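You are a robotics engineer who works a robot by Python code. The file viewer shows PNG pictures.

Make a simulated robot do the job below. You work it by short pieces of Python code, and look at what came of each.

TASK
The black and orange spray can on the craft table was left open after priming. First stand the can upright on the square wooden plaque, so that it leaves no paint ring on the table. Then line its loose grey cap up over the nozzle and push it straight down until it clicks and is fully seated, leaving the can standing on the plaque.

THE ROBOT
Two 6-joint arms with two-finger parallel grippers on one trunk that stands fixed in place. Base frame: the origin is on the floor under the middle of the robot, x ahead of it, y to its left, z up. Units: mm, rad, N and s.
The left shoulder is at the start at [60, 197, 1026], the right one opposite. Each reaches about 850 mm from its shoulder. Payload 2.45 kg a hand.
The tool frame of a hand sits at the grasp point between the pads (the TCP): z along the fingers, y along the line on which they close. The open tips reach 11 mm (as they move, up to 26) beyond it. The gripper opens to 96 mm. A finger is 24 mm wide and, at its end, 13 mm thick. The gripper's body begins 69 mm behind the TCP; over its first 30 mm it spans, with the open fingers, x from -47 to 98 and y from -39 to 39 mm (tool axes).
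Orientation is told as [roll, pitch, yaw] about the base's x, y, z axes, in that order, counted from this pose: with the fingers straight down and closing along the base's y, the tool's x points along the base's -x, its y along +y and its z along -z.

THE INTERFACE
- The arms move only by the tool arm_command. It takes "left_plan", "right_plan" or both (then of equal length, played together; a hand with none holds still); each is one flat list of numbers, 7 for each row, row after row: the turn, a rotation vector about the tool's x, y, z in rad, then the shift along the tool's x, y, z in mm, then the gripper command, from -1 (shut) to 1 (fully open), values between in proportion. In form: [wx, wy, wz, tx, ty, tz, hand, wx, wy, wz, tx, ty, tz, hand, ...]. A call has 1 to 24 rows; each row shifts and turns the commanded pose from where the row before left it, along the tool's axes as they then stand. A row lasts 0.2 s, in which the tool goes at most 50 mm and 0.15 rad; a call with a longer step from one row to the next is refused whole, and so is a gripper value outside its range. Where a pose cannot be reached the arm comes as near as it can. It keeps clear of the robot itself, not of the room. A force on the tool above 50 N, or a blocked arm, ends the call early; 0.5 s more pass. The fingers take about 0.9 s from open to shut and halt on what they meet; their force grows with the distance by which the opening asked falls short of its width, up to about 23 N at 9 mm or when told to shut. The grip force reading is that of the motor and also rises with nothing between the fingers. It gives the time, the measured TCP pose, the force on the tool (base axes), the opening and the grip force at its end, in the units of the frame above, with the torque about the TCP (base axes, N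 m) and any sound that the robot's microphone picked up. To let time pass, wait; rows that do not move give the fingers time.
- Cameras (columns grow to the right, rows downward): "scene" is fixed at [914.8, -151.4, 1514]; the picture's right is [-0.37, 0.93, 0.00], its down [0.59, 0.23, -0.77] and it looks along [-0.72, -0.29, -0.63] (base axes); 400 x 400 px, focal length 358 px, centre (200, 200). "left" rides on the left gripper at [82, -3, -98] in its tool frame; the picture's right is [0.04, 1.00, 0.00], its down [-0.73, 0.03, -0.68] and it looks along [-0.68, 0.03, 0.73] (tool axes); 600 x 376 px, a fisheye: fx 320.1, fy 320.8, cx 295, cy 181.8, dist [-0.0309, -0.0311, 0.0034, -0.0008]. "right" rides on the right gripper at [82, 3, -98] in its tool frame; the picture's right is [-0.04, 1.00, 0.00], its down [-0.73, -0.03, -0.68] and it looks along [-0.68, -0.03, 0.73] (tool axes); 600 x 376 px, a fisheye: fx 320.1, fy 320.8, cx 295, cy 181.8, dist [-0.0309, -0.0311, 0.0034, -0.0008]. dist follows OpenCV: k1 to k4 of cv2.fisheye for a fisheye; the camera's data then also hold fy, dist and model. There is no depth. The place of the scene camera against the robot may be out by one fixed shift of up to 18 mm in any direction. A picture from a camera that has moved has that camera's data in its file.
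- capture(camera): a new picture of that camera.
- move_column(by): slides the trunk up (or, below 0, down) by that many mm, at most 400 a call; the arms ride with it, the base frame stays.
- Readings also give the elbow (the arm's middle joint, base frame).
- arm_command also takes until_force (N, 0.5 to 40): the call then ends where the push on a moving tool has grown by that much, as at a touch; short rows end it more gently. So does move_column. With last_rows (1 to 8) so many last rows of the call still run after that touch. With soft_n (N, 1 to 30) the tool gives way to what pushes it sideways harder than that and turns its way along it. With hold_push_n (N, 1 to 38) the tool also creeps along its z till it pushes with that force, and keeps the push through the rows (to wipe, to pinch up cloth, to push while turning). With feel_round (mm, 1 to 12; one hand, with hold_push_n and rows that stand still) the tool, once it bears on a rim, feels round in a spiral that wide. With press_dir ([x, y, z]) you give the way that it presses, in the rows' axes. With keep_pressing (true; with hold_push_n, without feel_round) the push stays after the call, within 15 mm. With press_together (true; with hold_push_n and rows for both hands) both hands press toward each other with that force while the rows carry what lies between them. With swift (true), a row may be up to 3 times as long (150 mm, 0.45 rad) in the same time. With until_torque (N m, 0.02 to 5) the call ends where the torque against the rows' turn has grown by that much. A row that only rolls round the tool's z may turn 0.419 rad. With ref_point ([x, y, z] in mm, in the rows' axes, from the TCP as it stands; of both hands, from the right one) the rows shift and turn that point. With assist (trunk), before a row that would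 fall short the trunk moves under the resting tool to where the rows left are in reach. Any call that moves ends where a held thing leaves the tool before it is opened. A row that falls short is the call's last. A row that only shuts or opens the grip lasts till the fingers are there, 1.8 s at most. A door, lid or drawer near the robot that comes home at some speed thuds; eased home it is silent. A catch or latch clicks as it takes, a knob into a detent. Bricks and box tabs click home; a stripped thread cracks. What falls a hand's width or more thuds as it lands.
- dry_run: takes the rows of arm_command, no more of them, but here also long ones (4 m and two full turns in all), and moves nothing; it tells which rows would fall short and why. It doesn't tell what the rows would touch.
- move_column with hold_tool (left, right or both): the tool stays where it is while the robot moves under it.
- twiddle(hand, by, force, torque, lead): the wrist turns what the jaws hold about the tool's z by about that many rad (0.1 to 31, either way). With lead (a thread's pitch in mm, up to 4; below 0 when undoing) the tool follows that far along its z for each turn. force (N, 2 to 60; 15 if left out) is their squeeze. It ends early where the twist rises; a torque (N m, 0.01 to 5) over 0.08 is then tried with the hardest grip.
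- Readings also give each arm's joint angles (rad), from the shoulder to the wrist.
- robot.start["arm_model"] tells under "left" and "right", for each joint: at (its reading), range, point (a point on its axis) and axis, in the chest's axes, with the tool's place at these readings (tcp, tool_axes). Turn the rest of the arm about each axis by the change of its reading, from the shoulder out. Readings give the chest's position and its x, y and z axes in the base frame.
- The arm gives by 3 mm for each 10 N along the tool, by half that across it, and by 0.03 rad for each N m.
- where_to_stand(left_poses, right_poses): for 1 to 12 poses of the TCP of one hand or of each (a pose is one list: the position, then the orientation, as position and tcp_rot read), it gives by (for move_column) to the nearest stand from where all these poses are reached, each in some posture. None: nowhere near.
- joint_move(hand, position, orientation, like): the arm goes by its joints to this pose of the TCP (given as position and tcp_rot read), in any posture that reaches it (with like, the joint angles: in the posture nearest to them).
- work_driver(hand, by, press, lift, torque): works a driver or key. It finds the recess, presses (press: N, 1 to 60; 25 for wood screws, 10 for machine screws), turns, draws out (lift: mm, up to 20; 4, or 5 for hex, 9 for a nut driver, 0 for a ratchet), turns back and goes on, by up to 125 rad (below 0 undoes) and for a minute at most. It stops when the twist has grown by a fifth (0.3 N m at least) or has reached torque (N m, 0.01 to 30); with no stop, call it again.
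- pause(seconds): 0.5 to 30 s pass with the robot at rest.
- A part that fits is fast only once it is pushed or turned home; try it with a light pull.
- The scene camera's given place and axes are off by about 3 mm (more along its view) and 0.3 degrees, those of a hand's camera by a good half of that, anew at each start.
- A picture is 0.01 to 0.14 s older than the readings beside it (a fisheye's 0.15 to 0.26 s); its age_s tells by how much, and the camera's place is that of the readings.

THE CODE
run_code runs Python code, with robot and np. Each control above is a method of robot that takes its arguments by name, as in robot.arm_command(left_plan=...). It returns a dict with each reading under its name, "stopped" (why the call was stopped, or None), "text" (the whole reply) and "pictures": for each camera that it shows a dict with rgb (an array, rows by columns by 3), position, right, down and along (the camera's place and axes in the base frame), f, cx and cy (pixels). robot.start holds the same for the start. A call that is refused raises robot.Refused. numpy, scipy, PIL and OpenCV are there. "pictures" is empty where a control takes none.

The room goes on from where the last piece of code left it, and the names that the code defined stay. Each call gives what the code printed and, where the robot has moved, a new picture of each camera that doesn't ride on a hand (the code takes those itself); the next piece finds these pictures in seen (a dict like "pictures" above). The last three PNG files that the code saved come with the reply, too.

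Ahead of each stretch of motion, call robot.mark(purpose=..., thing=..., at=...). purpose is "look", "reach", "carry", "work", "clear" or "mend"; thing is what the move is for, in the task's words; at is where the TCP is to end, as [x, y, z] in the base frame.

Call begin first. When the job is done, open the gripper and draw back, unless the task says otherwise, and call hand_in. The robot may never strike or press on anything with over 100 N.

Request:
begin()

```text
The code runs in /workdir/runs/start0.
t: 0.0
left_position: [364.2, -69.5, 1129.1]
left_tcp_rot: [-0.002, 0.003, 0.0]
left_contact_force: [-0.2, 0.3, -0.6]
left_torque: [0.02, -0.02, 0.0]
left_width: 96.1
left_finger_force: 0.0
left_joint angles: [-0.871, 0.499, 0.0, 1.408, -0.222, 1.506, 0.915]
left_elbow: [182.1, 156.2, 1335.1]
right_position: [327.5, -351.9, 1147.7]
right_tcp_rot: [0.0, 0.0, 0.001]
right_contact_force: [0.7, 0.6, 0.5]
right_torque: [0.02, -0.04, 0.0]
right_width: 96.1
right_finger_force: 0.2
right_joint angles: [0.099, -0.154, 0.0, 1.707, -0.347, 1.553, -0.099]
right_elbow: [43.7, -311.7, 1343.2]
trunk travel left (down, up): [-501.0, 89.0]
chest position: [-0.1, -0.3, 1022.9]
chest axes: [[1.0, 0.0, -0.0004], [0.0, 1.0, 0.0], [0.0004, 0.0, 1.0]]
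at 0 s; pictures: scene
```

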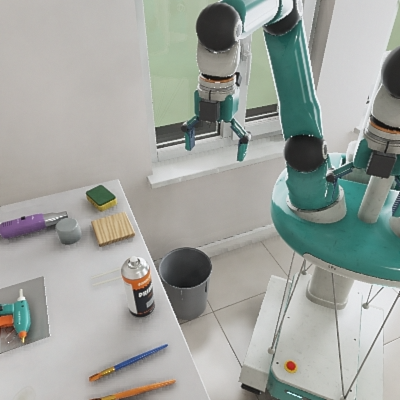

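```python
from PIL import Image
import json
print(robot.start.keys())
print(robot.start["arm_model"])
pics={}
for c in ["scene","left","right"]:
    r=robot.capture(camera=c)
    p=r["pictures"][c]; pics[c]=p
    print(c,{k:v for k,v in p.items() if k!='rgb'})
Image.fromarray(pics['scene']['rgb']).resize((1200,1200),Image.LANCZOS).save('s.png')
Image.fromarray(pics['left']['rgb']).resize((1200,752),Image.LANCZOS).save('l.png')
Image.fromarray(pics['right']['rgb']).resize((1200,752),Image.LANCZOS).save('r.png')
```

```text
dict_keys(['stopped', 'text', 't', 'left_position', 'left_tcp_rot', 'left_contact_force', 'left_torque', 'left_width', 'left_finger_force', 'left_joint angles', 'left_elbow', 'right_position', 'right_tcp_rot', 'right_contact_force', 'right_torque', 'right_width', 'right_finger_force', 'right_joint angles', 'right_elbow', 'trunk travel left (down, up)', 'chest position', 'chest axes', 'pictures', 'arm_model'])
{'left': {'at': [-0.87022, 0.49986, 0.0, 1.40883, -0.22218, 1.50587, 0.91525], 'range': [[-2.25147, 2.25147], [-1.46608, 2.05949], [0.0, 0.0], [0.03491, 2.56563], [-2.86234, 2.86234], [-2.00713, 2.00713], [-3.00197, 3.00197]], 'point': [[59.7, 143.0, -147.0], [59.6, 197.2, 1.5], [90.6, 192.9, 96.9], [183.0, 154.6, 311.8], [246.1, 85.4, 340.5], [364.1, -68.1, 328.1], [364.1, -68.2, 258.1]], 'axis': [[-0.0003, 0.3429, 0.9394], [0.7646, 0.6056, -0.2208], [0.0, 0.0, 0.0], [0.7646, 0.6056, -0.2208], [-0.6082, 0.7912, 0.0639], [0.7928, 0.6095, -0.0009], [0.0002, 0.0013, 1.0]], 'slides': [False, False, False, False, False, False, False], 'tcp': [364.1, -68.4, 106.5], 'tool_axes': [[-1.0, 0.0001, 0.0002], [0.0001, 1.0, -0.0013], [-0.0002, -0.0013, -1.0]]}, 'right': {'at': [0.09931, -0.15359, 0.0, 1.70693, -0.34819, 1.55317, -0.09931], 'range': [[-2.25147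, 2.25147], [-1.46608, 2.05949], [0.0, 0.0], [0.03491, 2.56563], [-2.86234, 2.86234], [-2.00713, 2.00713], [-3.00197, 3.00197]], 'point': [[59.7, -142.9, -147.0], [59.6, -197.2, 1.5], [44.3, -229.8, 95.3], [43.4, -311.0, 318.0], [133.6, -332.1, 349.7], [326.6, -351.4, 346.4], [326.6, -351.3, 276.4]], 'axis': [[0.0003, 0.3429, -0.9394], [0.0991, 0.9347, 0.3412], [0.0, 0.0, 0.0], [0.0991, 0.9347, 0.3412], [0.9949, -0.0992, -0.0173], [0.0992, 0.9951, 0.0002], [0.0003, 0.0001, -1.0]], 'slides': [False, False, False, False, False, False, False], 'tcp': [326.6, -351.3, 124.8], 'tool_axes': [[-1.0, 0.0001, -0.0003], [0.0001, 1.0, 0.0001], [0.0003, 0.0001, -1.0]]}}
scene {'position': array([ 914.8, -151.4, 1514. ]), 'right': array([-0.3704,  0.9289,  0.    ]), 'down': array([ 0.5871,  0.2341, -0.7749]), 'along': array([-0.7198, -0.2871, -0.632 ]), 'f': 358.5, 'cx': 200.0, 'cy': 200.0, 'age_s': 0.093}
left {'position': array([ 283. ,  -72. , 1227.9]), 'right': array([-0.0403,  0.9992, -0.0011]), 'down': array([0.7342, 0.0304, 0.6783]), 'along': array([ 0.6778,  0.0265, -0.7348]), 'f': 320.1, 'cx': 295.0, 'cy': 181.8, 'fy': 320.8, 'dist': array([-0.0309, -0.0311,  0.0034, -0.0008]), 'model': 'fisheye', 'age_s': 0.226}
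right {'position': array([ 245.4, -347.6, 1246.8]), 'right': array([4.060e-02, 9.992e-01, 3.000e-04]), 'down': array([ 0.7332, -0.03  ,  0.6795]), 'along': array([ 0.6789, -0.0274, -0.7337]), 'f': 320.1, 'cx': 295.0, 'cy': 181.8, 'fy': 320.8, 'dist': array([-0.0309, -0.0311,  0.0034, -0.0008]), 'model': 'fisheye', 'age_s': 0.226}
at 0 s; pictures: s.png, l.png, r.png
```

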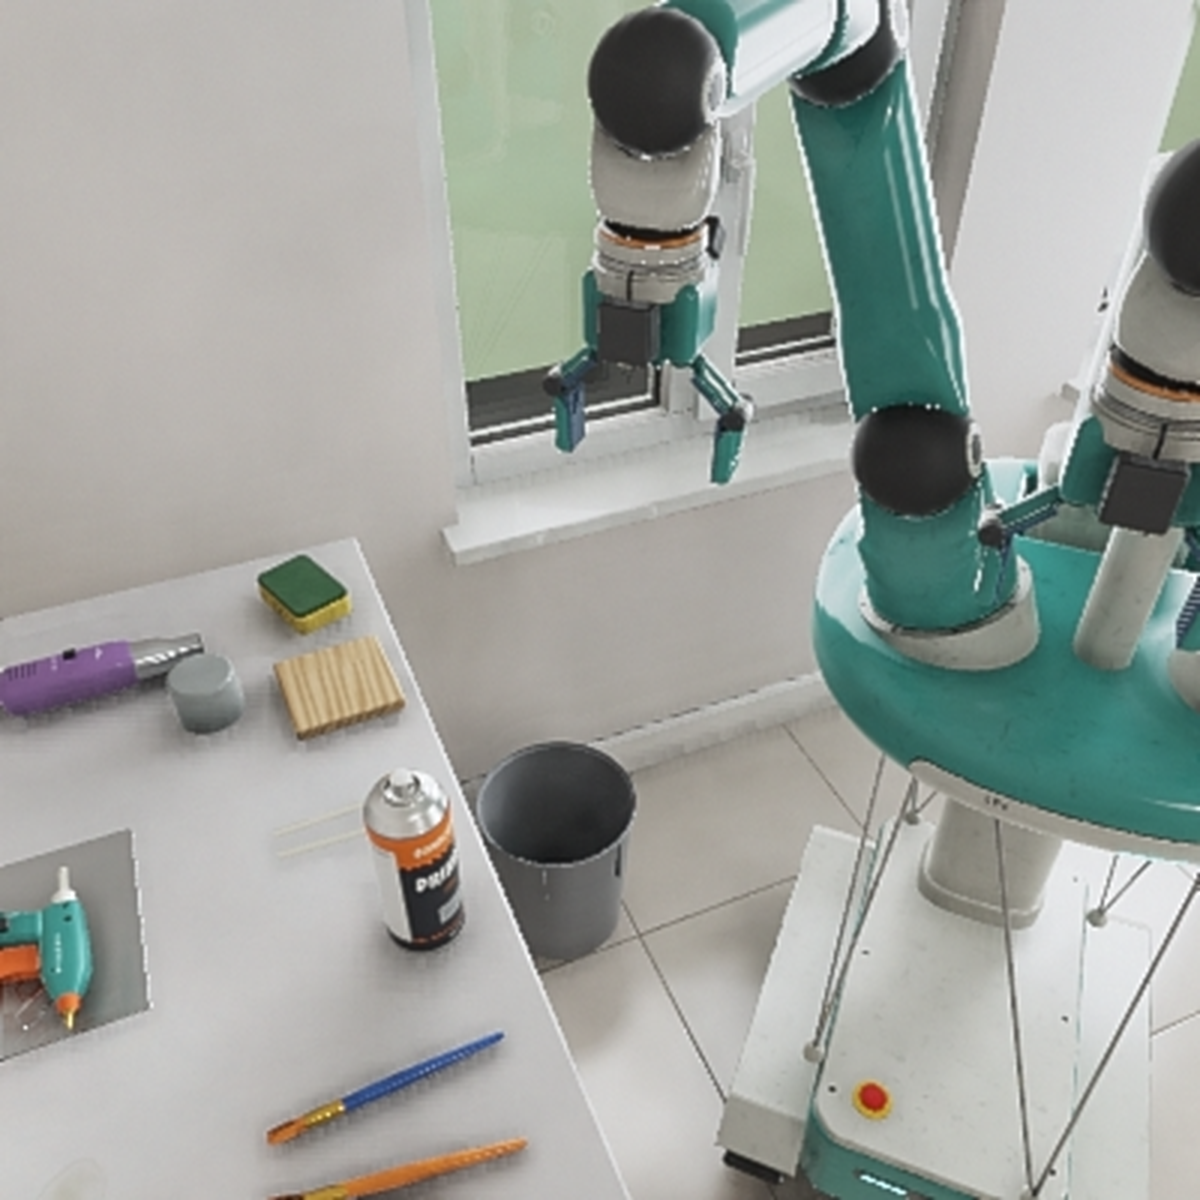

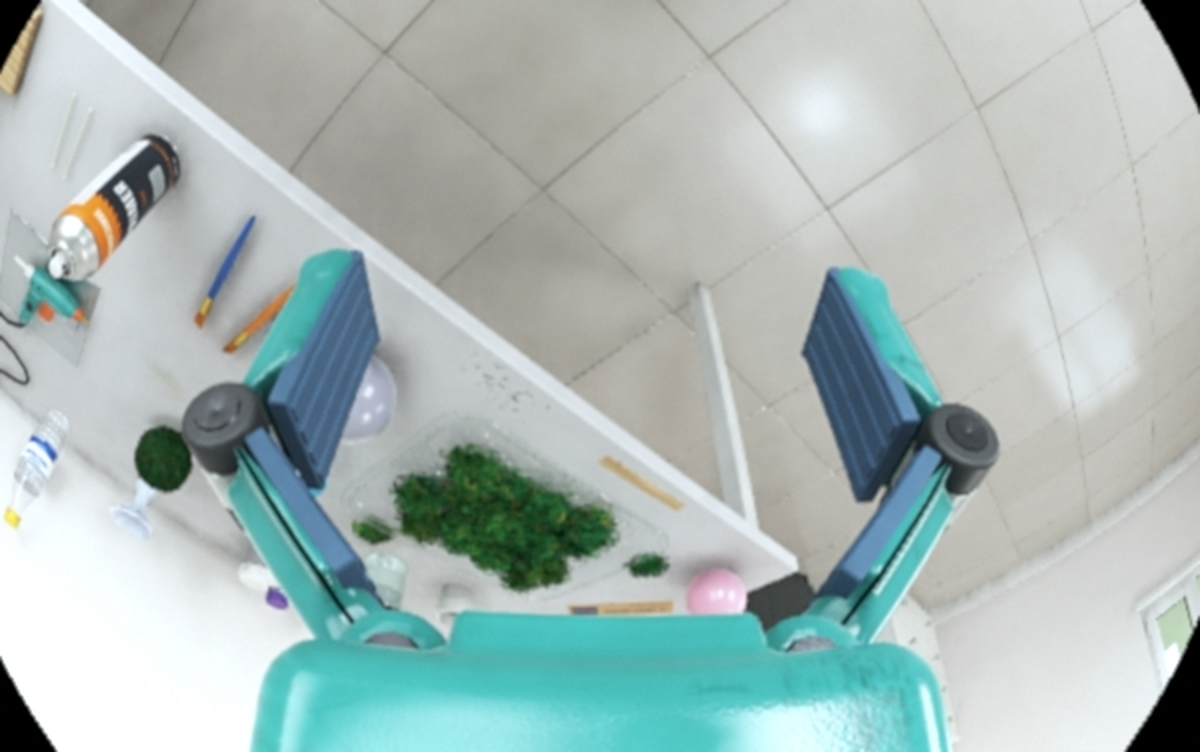

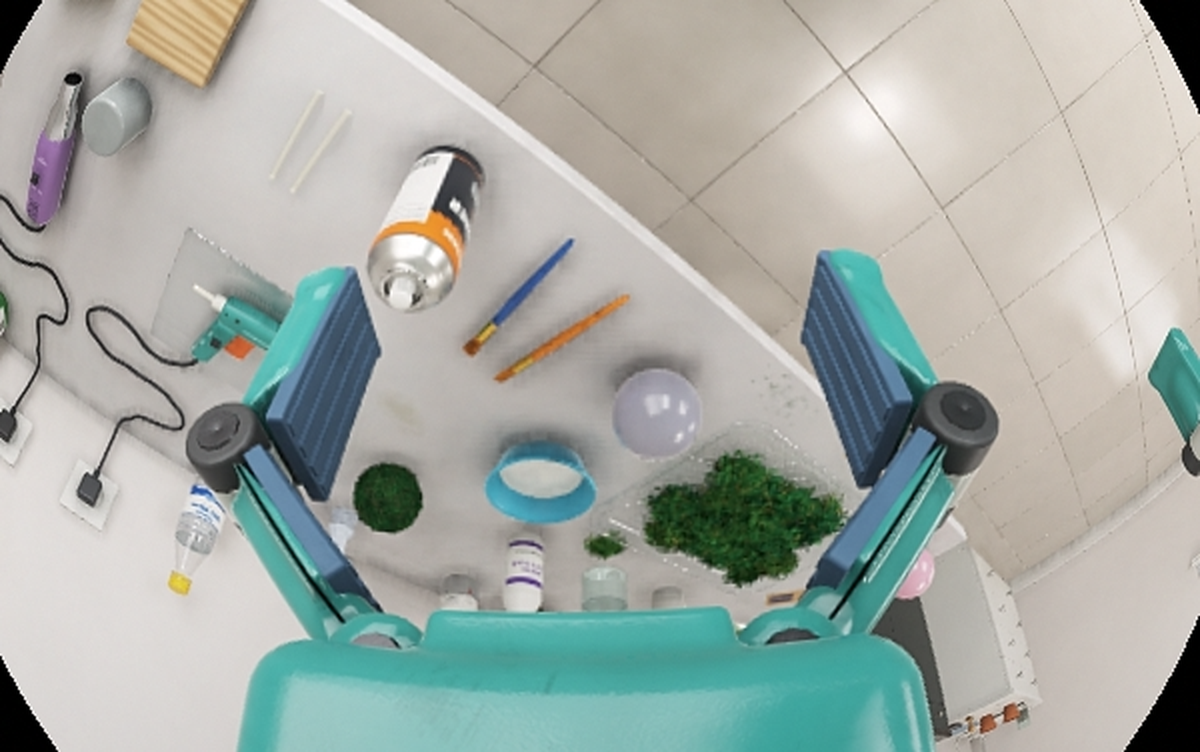

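```python
import cv2
from scipy.spatial.transform import Rotation as Rot
def ray(p,u,v):
    if p.get('model')=='fisheye':
        K=np.array([[p['f'],0,p['cx']],[0,p['fy'],p['cy']],[0,0,1]])
        xd=(u-p['cx'])/p['f']; yd=(v-p['cy'])/p['fy']
        td=np.hypot(xd,yd); k=p['dist']; th=td
        for i in range(30):
            f=th*(1+k[0]*th**2+k[1]*th**4+k[2]*th**6+k[3]*th**8)-td
            df=1+3*k[0]*th**2+5*k[1]*th**4+7*k[2]*th**6+9*k[3]*th**8
            th-=f/df
        s=np.sin(th)/td if td>1e-9 else 1
        d=np.array([xd*s,yd*s,np.cos(th)])
    else:
        d=np.array([(u-p['cx'])/p['f'],(v-p['cy'])/p['f'],1.])
    w=d[0]*p['right']+d[1]*p['down']+d[2]*p['along']
    return np.array(p['position'],float), w/np.linalg.norm(w)
def proj(p,X):
    X=np.atleast_2d(np.array(X,float))-p['position']
    x=X@p['right'];y=X@p['down'];z=X@p['along']
    if p.get('model')=='fisheye':
        r=np.hypot(x,y);th=np.arctan2(r,z);k=p['dist']
        td=th*(1+k[0]*th**2+k[1]*th**4+k[2]*th**6+k[3]*th**8)
        return np.stack([p['cx']+p['f']*td*x/r,p['cy']+p['fy']*td*y/r],1)
    return np.stack([p['cx']+p['f']*x/z,p['cy']+p['f']*y/z],1)
def tri(obs):
    A=np.zeros((3,3));b=np.zeros(3);rs=[]
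    for p,u,v in obs:
        o,d=ray(p,u,v);M=np.eye(3)-np.outer(d,d);A+=M;b+=M@o;rs.append((o,M))
    X=np.linalg.solve(A,b)
    return X.round(1),[round(float(np.linalg.norm(M@(X-o))),1) for o,M in rs]
def onz(p,u,v,z):
    o,d=ray(p,u,v);return (o+d*(z-o[2])/d[2]).round(1)
def crop(p,x0,y0,x1,y1,s,name,pts=None,grid=10):
    im=Image.fromarray(p['rgb'][y0:y1,x0:x1]).resize(((x1-x0)*s,(y1-y0)*s),Image.BICUBIC)
    a=np.array(im).copy()
    if grid:
        for x in range((x0//grid+1)*grid,x1,grid):
            X=int((x-x0+.5)*s);cv2.line(a,(X,0),(X,8),(255,0,0),1);cv2.putText(a,str(x),(X-12,20),0,.4,(255,0,0),1)
        for y in range((y0//grid+1)*grid,y1,grid):
            Y=int((y-y0+.5)*s);cv2.line(a,(0,Y),(8,Y),(255,0,0),1);cv2.putText(a,str(y),(10,Y+4),0,.4,(255,0,0),1)
    if pts is not None:
        for u,v in pts:
            cv2.circle(a,(int(round((u-x0+.5)*s)),int(round((v-y0+.5)*s))),1,(255,0,255),-1)
    Image.fromarray(a).save(name)
crop(pics['scene'],40,180,180,330,8,'a.png')
crop(pics['right'],20,0,260,170,5,'b.png')
crop(pics['left'],0,0,160,190,6,'c.png')
```

```text
at 0 s; pictures: a.png, b.png, c.png
```

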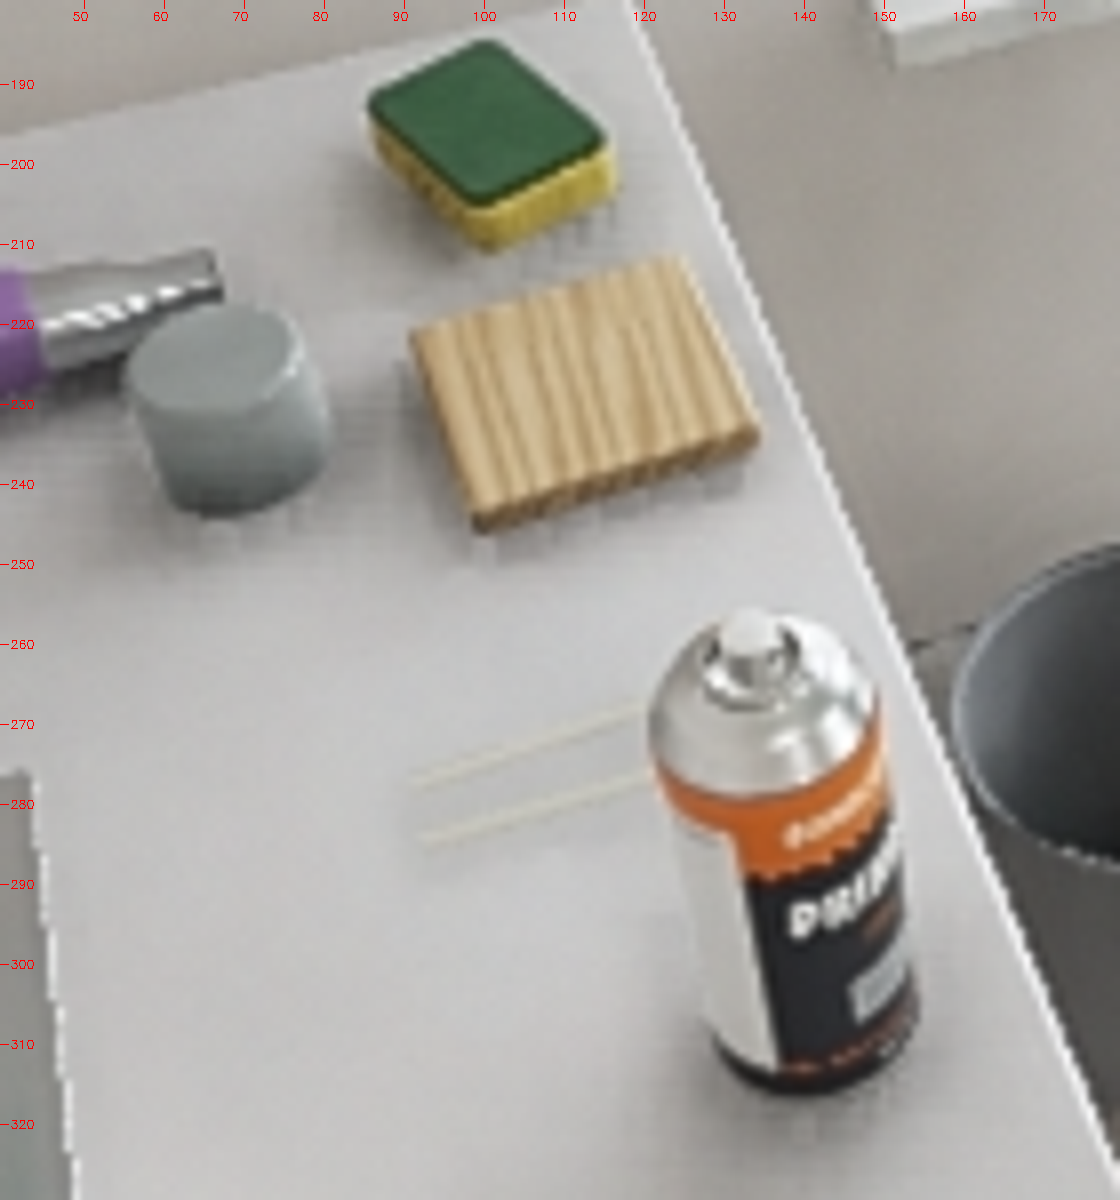

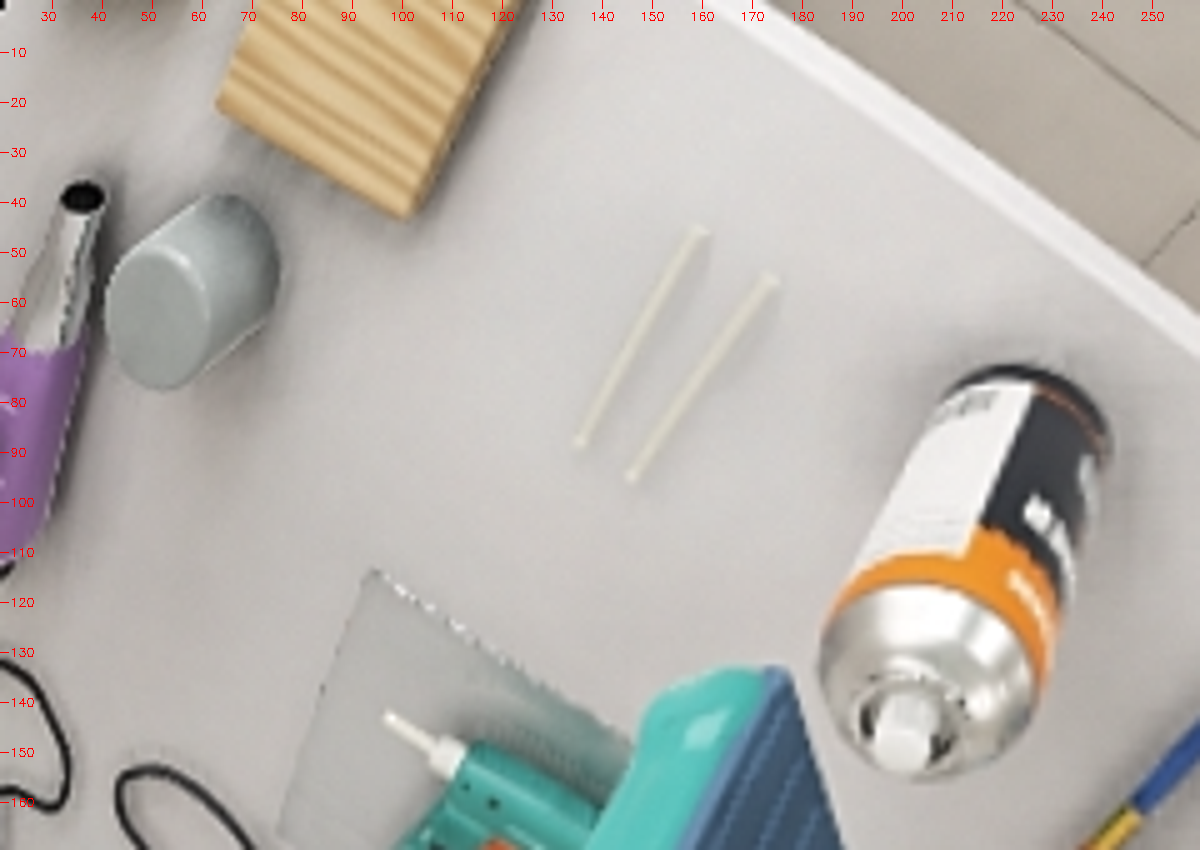

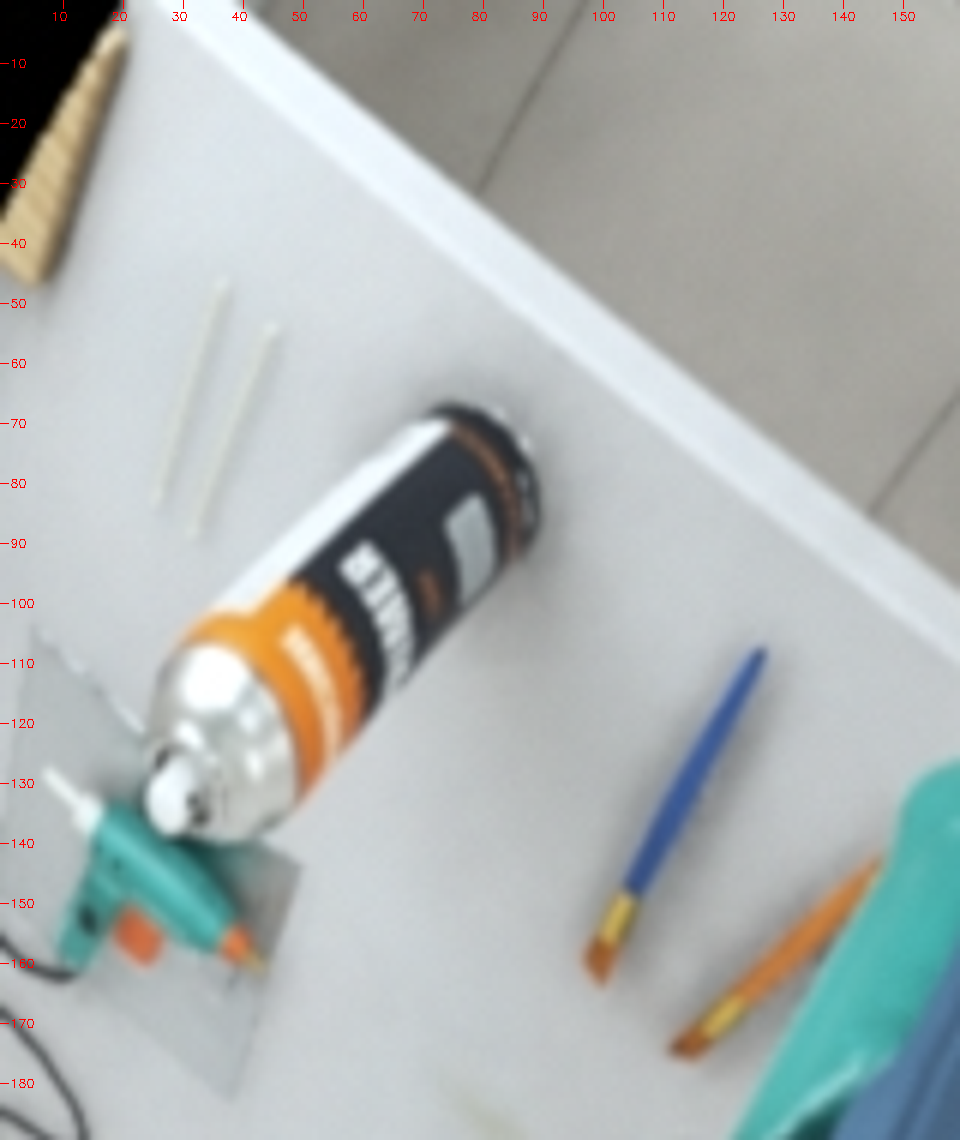

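```python
S,L,R=pics['scene'],pics['left'],pics['right']
def sa(x,y): return (S,40+x/8-.5,180+y/8-.5)
def rb(x,y): return (R,20+x/5-.5,y/5-.5)
def lc(x,y): return (L,x/6-.5,y/6-.5)
def s3(x,y): return (S,x/3-.5,y/3-.5)
def r2(x,y): return (R,x/2-.5,y/2-.5)
def l2(x,y): return (L,x/2-.5,y/2-.5)
F={'nozzle':[sa(750,628),rb(902,748),lc(163,803)],
'stick1 far':[sa(410,783),rb(580,445),lc(158,500)],
'stick2 far':[sa(420,840),rb(631,480),lc(192,537)],
'stick1 near':[rb(702,230),lc(222,283)],
'stick2 near':[rb(773,278),lc(272,328)],
'blue tip':[s3(504,1036),r2(572,240),lc(762,648)],
'blue brush':[s3(269,1139),r2(469,352),lc(597,975)],
'plaq c1':[sa(478,512),rb(405,218),lc(35,288)],
'plaq c2':[sa(410,333),rb(217,105)],
'plaq c4':[sa(760,422),lc(118,28)],
'mat corner':[s3(131,829),rb(374,570),lc(35,628)],
'cap top':[sa(213,357),rb(158,320)],
'glue tip':[s3(63,868),rb(388,716),lc(48,770)],
}
for k,v in F.items():
    print(k,tri(v), '| hands', tri(v[1:]) if len(v)==3 else '')
```

```text
nozzle (array([ 480. , -481.5,  923.8]), [1.5, 1.5, 2.5]) | hands (array([ 476.8, -478.7,  928.2]), [1.2, 1.2])
stick1 far (array([ 455.9, -649.3,  751.7]), [1.9, 1.7, 0.9]) | hands (array([ 456.4, -651.3,  750.9]), [0.9, 0.9])
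stick2 far (array([ 474.2, -632.4,  752. ]), [2.0, 1.0, 1.2]) | hands (array([ 473.7, -632.5,  753.4]), [0.4, 0.4])
stick1 near (array([ 381.1, -579.3,  753.5]), [1.1, 1.1]) | hands 
stick2 near (array([ 403.9, -557.3,  752.8]), [0.8, 0.8]) | hands 
blue tip (array([ 550.3, -377.2,  748.6]), [1.7, 1.2, 2.1]) | hands (array([ 548.1, -376.9,  752.2]), [1.1, 1.1])
blue brush (array([ 681. , -493.9,  751. ]), [0.4, 0.5, 0.7]) | hands (array([ 679.1, -492.8,  753.2]), [0.0, 0.0])
plaq c1 (array([ 348.2, -693.5,  760.3]), [2.1, 1.5, 1.1]) | hands (array([ 348.1, -695.1,  760.2]), [0.7, 0.7])
plaq c2 (array([ 276. , -773.8,  758.9]), [1.9, 1.9]) | hands 
plaq c4 (array([ 262.6, -625.8,  751.2]), [0.7, 0.7]) | hands 
mat corner (array([ 496.4, -773.2,  748.6]), [2.1, 0.7, 1.6]) | hands (array([ 494.9, -771.2,  751.8]), [0.4, 0.4])
cap top (array([ 346.1, -800.8,  797.1]), [1.1, 1.1]) | hands 
glue tip (array([ 559.5, -785.7,  762.6]), [1.1, 1.7, 1.6]) | hands (array([ 558.7, -784.8,  764.1]), [1.5, 1.5])
at 0 s; pictures: none, as the robot has not moved
```

```python
from scipy.optimize import least_squares
def circ(c,r,z,n=60):
    t=np.linspace(0,2*np.pi,n,endpoint=False);return np.stack([c[0]+r*np.cos(t),c[1]+r*np.sin(t),np.full(n,z)],1)
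def fitcirc(obs,x0,zfix=None):
    def res(x):
        z=x[3] if zfix is None else zfix
        out=[]
        for p,u,v in obs:
            o,d=ray(p,u,v);P=o+d*(z-o[2])/d[2];out.append(np.hypot(P[0]-x[0],P[1]-x[1])-x[2])
        return out
    s=least_squares(res,x0);return s.x.round(1),np.round(s.fun,1)
# can shoulder (orange / metal boundary)
sh_s=[sa(652,745),sa(675,775),sa(710,793),sa(750,799),sa(800,790),sa(845,762),sa(872,725),sa(879,700)]
sh_r=[rb(826,632),rb(850,603),rb(885,587),rb(925,583),rb(970,592),rb(1010,618),rb(1033,655),rb(1037,690)]
sh_l=[lc(180,652),lc(205,643),lc(240,653),lc(275,690),lc(297,735),lc(303,780)]
print('shoulder',fitcirc(sh_s+sh_r+sh_l,[479,-480,33,890]))
print('shoulder hands',fitcirc(sh_r+sh_l,[479,-480,33,890]))
bs_s=[sa(718,1055),sa(745,1082),sa(800,1096),sa(850,1088),sa(895,1063),sa(917,1020)]
bs_r=[rb(950,385),rb(980,368),rb(1020,364),rb(1065,377),rb(1100,410),rb(1112,445)]
bs_l=[lc(430,408),lc(460,402),lc(500,420),lc(530,465),lc(542,510),lc(533,545)]
print('base',fitcirc(bs_s+bs_r+bs_l,[479,-480,33,750]))
ct_s=[sa(130,375),sa(145,335),sa(185,308),sa(240,302),sa(285,320),sa(298,355),sa(275,390),sa(225,410),sa(170,410)]
ct_r=[rb(107,310),rb(120,268),rb(155,250),rb(190,268),rb(208,315),rb(200,365),rb(165,388),rb(125,365)]
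print('cap top',fitcirc(ct_s+ct_r,[346,-800,30,797]))
cb_s=[sa(168,495),sa(195,513),sa(235,516),sa(285,500),sa(320,468),sa(330,430)]
cb_r=[rb(205,197),rb(230,194),rb(260,212),rb(277,250),rb(277,290),rb(265,315)]
print('cap bottom',fitcirc(cb_s+cb_r,[346,-800,30,750]))
for z in (758,760,762):
    C=[onz(*sa(x,y),z) for x,y in [(478,513),(410,333),(680,253),(760,423)]]
    print(z,C,np.mean(C,0),[np.linalg.norm(C[i]-C[i-1]).round(1) for i in range(4)])
print('plaq bottom',onz(*sa(480,535),748),onz(*sa(760,442),748))
print('heat gun tip',tri([sa(218,272),rb(83,196)]), 'joint',tri([sa(35,320),rb(42,345)]))
print('table corner',onz(*s3(357,538),748),onz(*s3(632,1199),748),onz(*s3(0,620),748))
print('sponge',[onz(*sa(x,y),775) for x,y in [(480,210),(368,105),(490,38),(612,140)]])
```

```text
shoulder (array([ 481.7, -480.9,   31.9,  892. ]), array([-0.4, -0.1,  0.3,  0.9,  1.3,  0.8,  0.5,  0.7, -0.1, -0.4, -0.8,
       -0.6,  0.1,  0.4, -0.2, -1. ,  0.6,  0.6,  0.9, -0.4, -1.2, -2.1]))
shoulder hands (array([ 480. , -480.2,   30.8,  892.6]), array([ 0.6, -0.2, -0.9, -1. , -0.2,  0.4,  0.2, -0.1,  0.3,  0.3,  0.9,
        0.1, -0.1, -0.3]))
base (array([ 480.9, -482. ,   33.7,  751.8]), array([-0.7,  0.1,  0.6,  1.4,  2.6,  0.5, -0. , -0.2, -0.7, -0.4, -0.1,
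       -0.1,  0.9,  0.8,  0. , -1.7, -0.9, -2. ]))
cap top (array([ 346. , -801.3,   30.2,  796.7]), array([-2.1, -1.1,  0.3, -1.2, -1. ,  2. ,  4.1,  1.8, -0.7,  2.5,  0.9,
       -1.3, -1.6, -2.5, -1.6, -0. ,  1.6]))
cap bottom (array([ 345. , -803.1,   31. ,  743.9]), array([-1.1,  0.6,  1.7,  2.2,  1.6,  2. ,  0.9, -1. , -2.3, -2.8, -1.5,
       -0.4]))
758 [array([ 348.3, -692.3,  758. ]), array([ 276.3, -772.1,  758. ]), array([ 196.2, -699.3,  758. ]), array([ 269.6, -620.6,  758. ])] [ 272.6   -696.075  758.   ] [np.float64(106.5), np.float64(107.5), np.float64(108.2), np.float64(107.6)]
760 [array([ 349.8, -690.9,  760. ]), array([ 278. , -770.5,  760. ]), array([ 198.1, -697.9,  760. ]), array([ 271.3, -619.4,  760. ])] [ 274.3   -694.675  760.   ] [np.float64(106.2), np.float64(107.2), np.float64(108.0), np.float64(107.3)]
762 [array([ 351.3, -689.5,  762. ]), array([ 279.7, -768.8,  762. ]), array([ 200. , -696.4,  762. ]), array([ 273. , -618.1,  762. ])] [ 276.  -693.2  762. ] [np.float64(106.0), np.float64(106.8), np.float64(107.7), np.float64(107.1)]
plaq bottom [ 349.9 -692.5  748. ] [ 270.  -621.7  748. ]
heat gun tip (array([ 284.5, -854. ,  771. ]), [1.4, 1.4]) joint (array([ 338.5, -896.1,  779.3]), [3.4, 3.4])
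table corner [  39.  -820.5  748. ] [ 623.4 -245.6  748. ] [  318.3 -1104.1   748. ]
sponge [array([ 219.2, -774.9,  775. ]), array([ 178.8, -857.5,  775. ]), array([ 120.1, -836.8,  775. ]), array([ 161.1, -750. ,  775. ])]
at 0 s; pictures: none, as the robot has not moved
```

```python
from scipy.spatial.transform import Slerp
from scipy.interpolate import PchipInterpolator, CubicSpline
R0=np.diag([-1.,1,-1])
def RR(rpy): return Rot.from_euler('xyz',rpy).as_matrix()@R0
def HT(head,tilt): return RR([0,-np.radians(tilt),np.radians(head)])
def rpy(Rm): return Rot.from_matrix(Rm@R0).as_euler('xyz')
last=robot.start
def cur(): return np.array(last['right_position'],float),RR(last['right_tcp_rot'])
def G(w): return float(np.clip(w/48-1,-1,1))
def rows_from(poses,start=None):
    p,Rm=start if start is not None else cur();out=[]
    for q,Q,g in poses:
        out+=list(Rot.from_matrix(Rm.T@Q).as_rotvec())+list(Rm.T@(np.array(q)-p))+[g]
        p,Rm=np.array(q,float),Q
    return [float(x) for x in out]
def ease(n):
    t=np.arange(1,n+1)/n; return 0.35*t+0.65*(3*t**2-2*t**3)
def line(p0,Ra,p1,Rb,n,g0,g1=None):
    g1=g0 if g1 is None else g1
    sl=Slerp([0,1],Rot.from_matrix([Ra,Rb]))
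    return [(p0+(np.array(p1)-p0)*s,sl(min(s,1)).as_matrix(),g0+(g1-g0)*min(s,1)) for s in ease(n)]
def chk(rows):
    a=np.array(rows).reshape(-1,7);print('rows',len(a),'max turn',np.linalg.norm(a[:,:3],axis=1).max().round(3),'max shift',np.linalg.norm(a[:,3:6],axis=1).max().round(1))
def show(r):
    global last;last=r
    print('\n'.join(l for l in r['text'].split('\n') if not l.startswith('left_') and not l.startswith('chest axes')))
can=np.array([480,-480.5]);plq=np.array([274.3,-694.7]);cap=np.array([346,-801.5])
P=lambda xy,z:np.array([xy[0],xy[1],z],float)
poses=[list(P(can,871))+list(rpy(HT(-45,25))),list(P(plq,883))+list(rpy(HT(-75,25))),list(P(plq,990))+list(rpy(HT(-75,25))),list(P(cap,782))+list(rpy(HT(-105,25))),list(P(cap,980))+list(rpy(HT(-105,25)))]
print(robot.where_to_stand(right_poses=[[float(x) for x in p] for p in poses])['text'])
for p in poses:
    print(robot.dry_run(right_plan=rows_from(line(*cur(),p[:3],RR(p[3:]),20,1)))['text'])
```

```text
by: None
every row is in reach
every row is in reach
every row is in reach
every row is in reach
every row is in reach
at 0 s; pictures: scene
```

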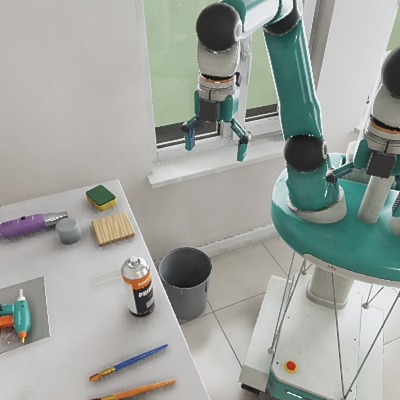

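```python
AM=robot.start['arm_model']['right']
def fk(q,chest=None):
    chest=np.array(last['chest position']) if chest is None else chest
    Rm=np.eye(3);t=np.zeros(3);pts=[]
    for i in range(7):
        a=np.array(AM['axis'][i]);p=np.array(AM['point'][i]);pts.append(Rm@p+t+chest)
        if np.linalg.norm(a)<.5: continue
        Ri=Rot.from_rotvec(a/np.linalg.norm(a)*(q[i]-AM['at'][i])).as_matrix()
        t=Rm@(p-Ri@p)+t;Rm=Rm@Ri
    return Rm@np.array(AM['tcp'])+t+chest,Rm@np.array(AM['tool_axes']).T,pts
def ik(p,Rm,q0=None):
    q0=np.array(last['right_joint angles']) if q0 is None else q0
    def res(q):
        a,B,_=fk(q);return np.r_[a-p,300*Rot.from_matrix(B@Rm.T).as_rotvec(),q[2]]
    s=least_squares(res,q0);return s.x,np.linalg.norm(s.fun)
for p in poses:
    q=None
    for a,B,g in line(*cur(),p[:3],RR(p[3:]),10,1): q,e=ik(a,B,q)
    pts=fk(q)[2]
    print(np.round(p,2),robot.where_to_stand(right_poses=[[float(x) for x in p]])['text'],q.round(2),round(e,1),'elbow',pts[3].round(),'wrist',pts[5].round(),np.linalg.norm(pts[5]-pts[1]).round())
```

```text
[ 4.800e+02 -4.805e+02  8.710e+02 -0.000e+00 -4.400e-01 -7.900e-01] by: 0.0 [ 0.49  0.42 -0.    1.91 -1.16  0.43  1.24] 0.0 elbow [ 210. -372. 1270.] wrist [ 414. -414. 1072.] 418.0
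[ 2.743e+02 -6.947e+02  8.830e+02  0.000e+00 -4.400e-01 -1.310e+00] by: 0.0 [ 1.09  0.33 -0.    1.75 -0.66  0.38  0.74] 0.0 elbow [ 126. -421. 1267.] wrist [ 250. -604. 1084.] 453.0
[ 2.743e+02 -6.947e+02  9.900e+02  0.000e+00 -4.400e-01 -1.310e+00] by: 0.0 [ 1.04  0.17  0.    1.63 -0.44  0.65  0.5 ] 0.0 elbow [ 105. -382. 1302.] wrist [ 250. -604. 1191.] 479.0
[ 3.460e+02 -8.015e+02  7.820e+02  0.000e+00 -4.400e-01 -1.830e+00] by: None [ 1.01  0.99 -0.    0.77 -0.65  0.86  1.14] 0.0 elbow [ 218. -489. 1083.] wrist [ 370. -711.  983.] 602.0
[ 3.460e+02 -8.015e+02  9.800e+02  0.000e+00 -4.400e-01 -1.830e+00] by: None [ 0.94  0.82  0.    0.45 -0.54  1.31  0.9 ] 0.0 elbow [ 217. -471. 1141.] wrist [ 370. -711. 1181.] 620.0
at 0 s; pictures: scene
```

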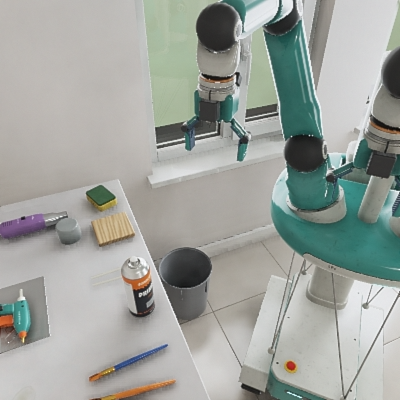

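```python
Rc=HT(-45,25);g_can=P(can,871);pre=g_can-80*Rc[:,2]
robot.mark(purpose="reach",thing="spray can",at=[float(x) for x in g_can])
rows=rows_from(line(*cur(),pre,Rc,10,1));chk(rows)
show(robot.arm_command(right_plan=rows));print(pre,rpy(Rc))
def cap_pic(c='right'): return robot.capture(camera=c)['pictures'][c]
R1=cap_pic()
pts=np.vstack([proj(R1,circ(can,32,892)),proj(R1,circ(can,32,749)),proj(R1,circ(can,7,926,20))])
crop(R1,0,0,600,376,2,'a.png',grid=50)
crop(R1,200,40,400,290,5,'b.png',pts)
```

```text
rows 10 max turn 0.117 max shift 34.5
t: 3.1
right_position: [455.9, -456.7, 944.5]
right_tcp_rot: [0.003, -0.434, -0.785]
right_contact_force: [-0.2, -1.0, 0.0]
right_torque: [-0.04, -0.01, -0.03]
right_width: 96.1
right_finger_force: 0.1
right_joint angles: [0.401, 0.216, 0.0, 1.983, -0.939, 0.553, 1.051]
right_elbow: [158.7, -345.0, 1311.0]
right joints allow a turn about the tool's z of: [1.92, -4.014]
trunk travel left (down, up): [-501.0, 89.0]
chest position: [-0.1, -0.3, 1022.9]
[ 456.0931009  -456.5931009   943.50462296] [-5.55111512e-17 -4.36332313e-01 -7.85398163e-01]
at 3 s; pictures: scene, a.png, b.png
```

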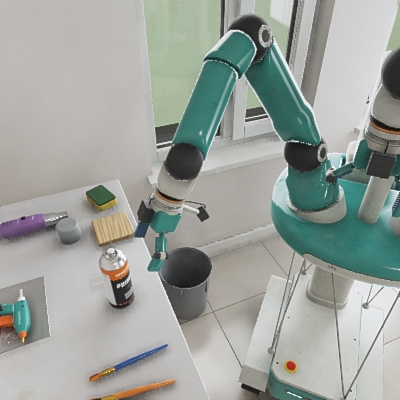

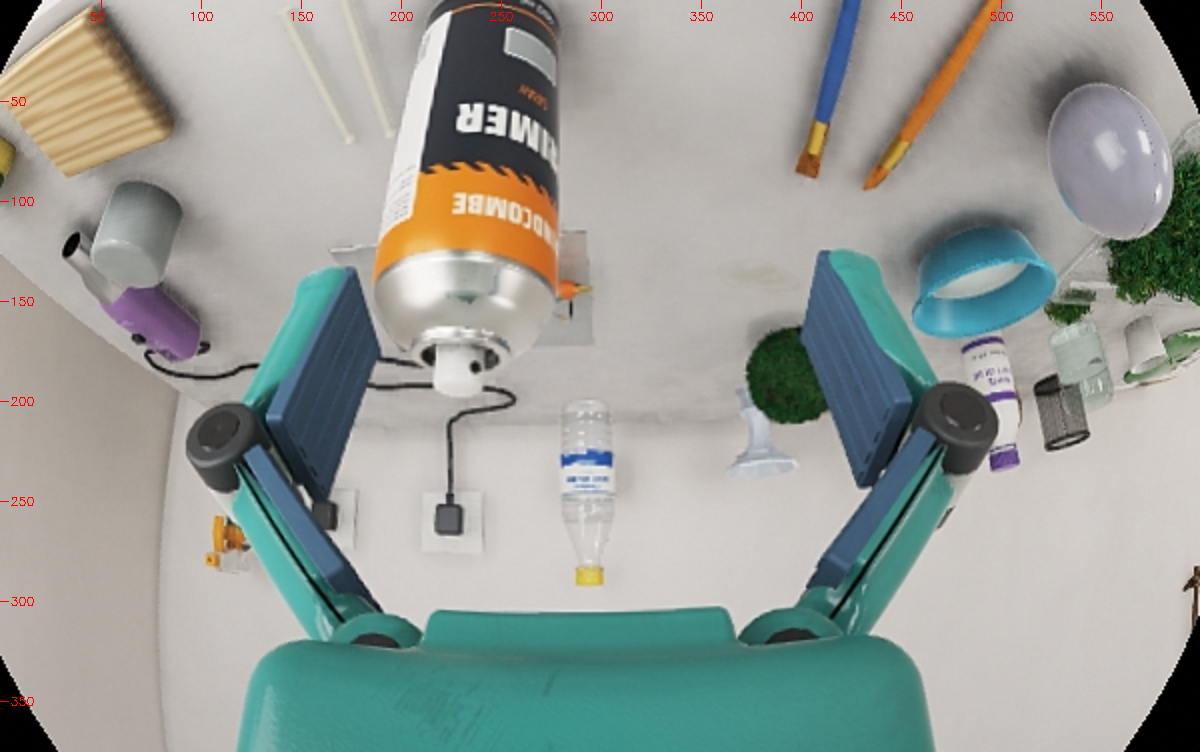

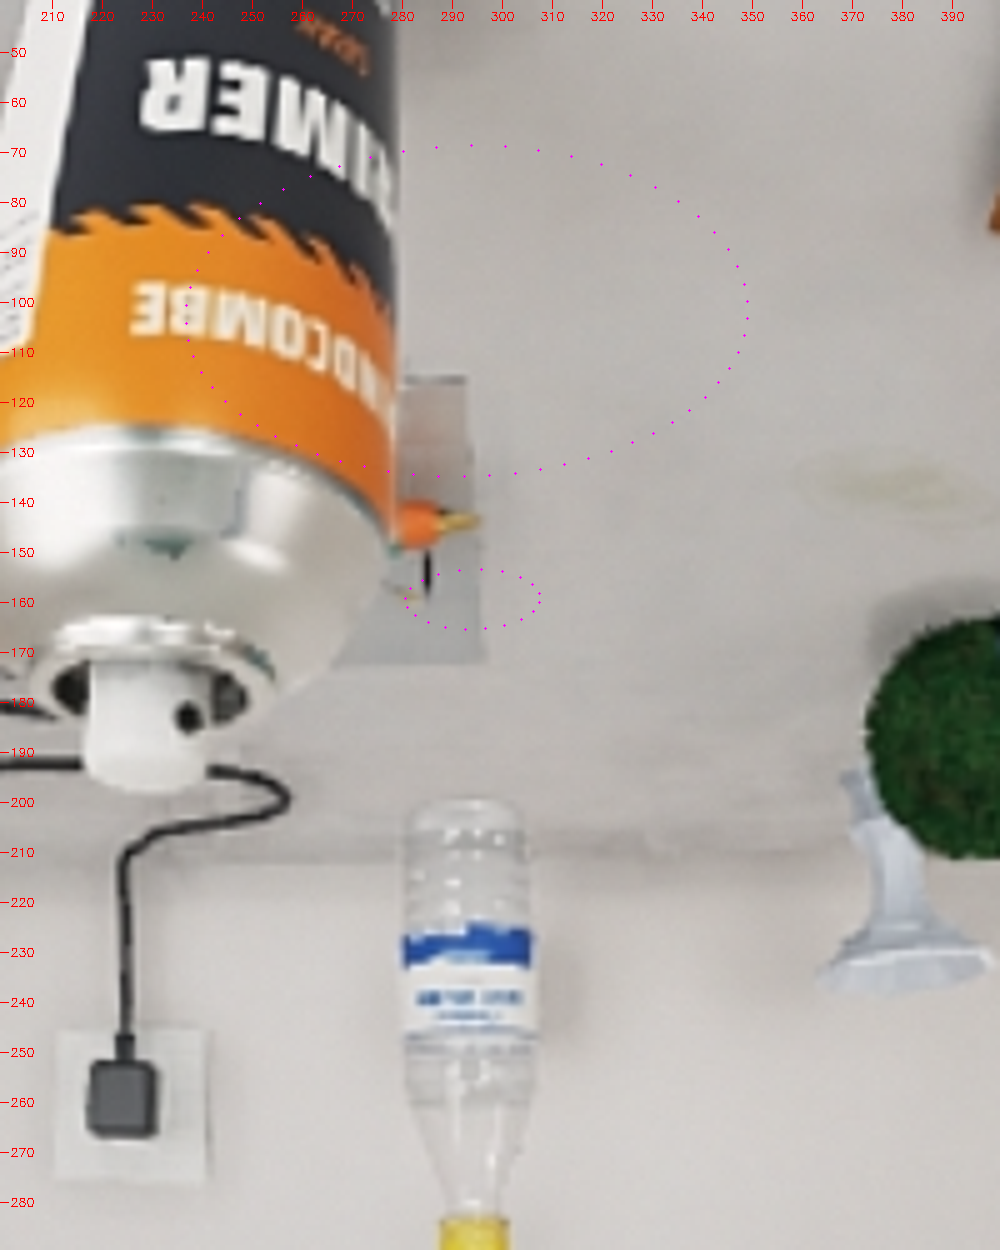

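```python
S1=cap_pic('scene');R1b=cap_pic();L1=cap_pic('left')
print('hand pic change',np.abs(R1b['rgb'].astype(float)-R1['rgb']).mean(), np.abs(cv2.blur(R1b['rgb'],(5,5)).astype(float)-cv2.blur(R1['rgb'],(5,5))).max())
R1=R1b
crop(S1,40,180,180,330,8,'a.png')
crop(R1,0,0,300,210,4,'b.png')
crop(L1,0,0,160,190,6,'c.png')
```

```text
hand pic change 6.393690898345153 11.0
at 3 s; pictures: a.png, b.png, c.png
```

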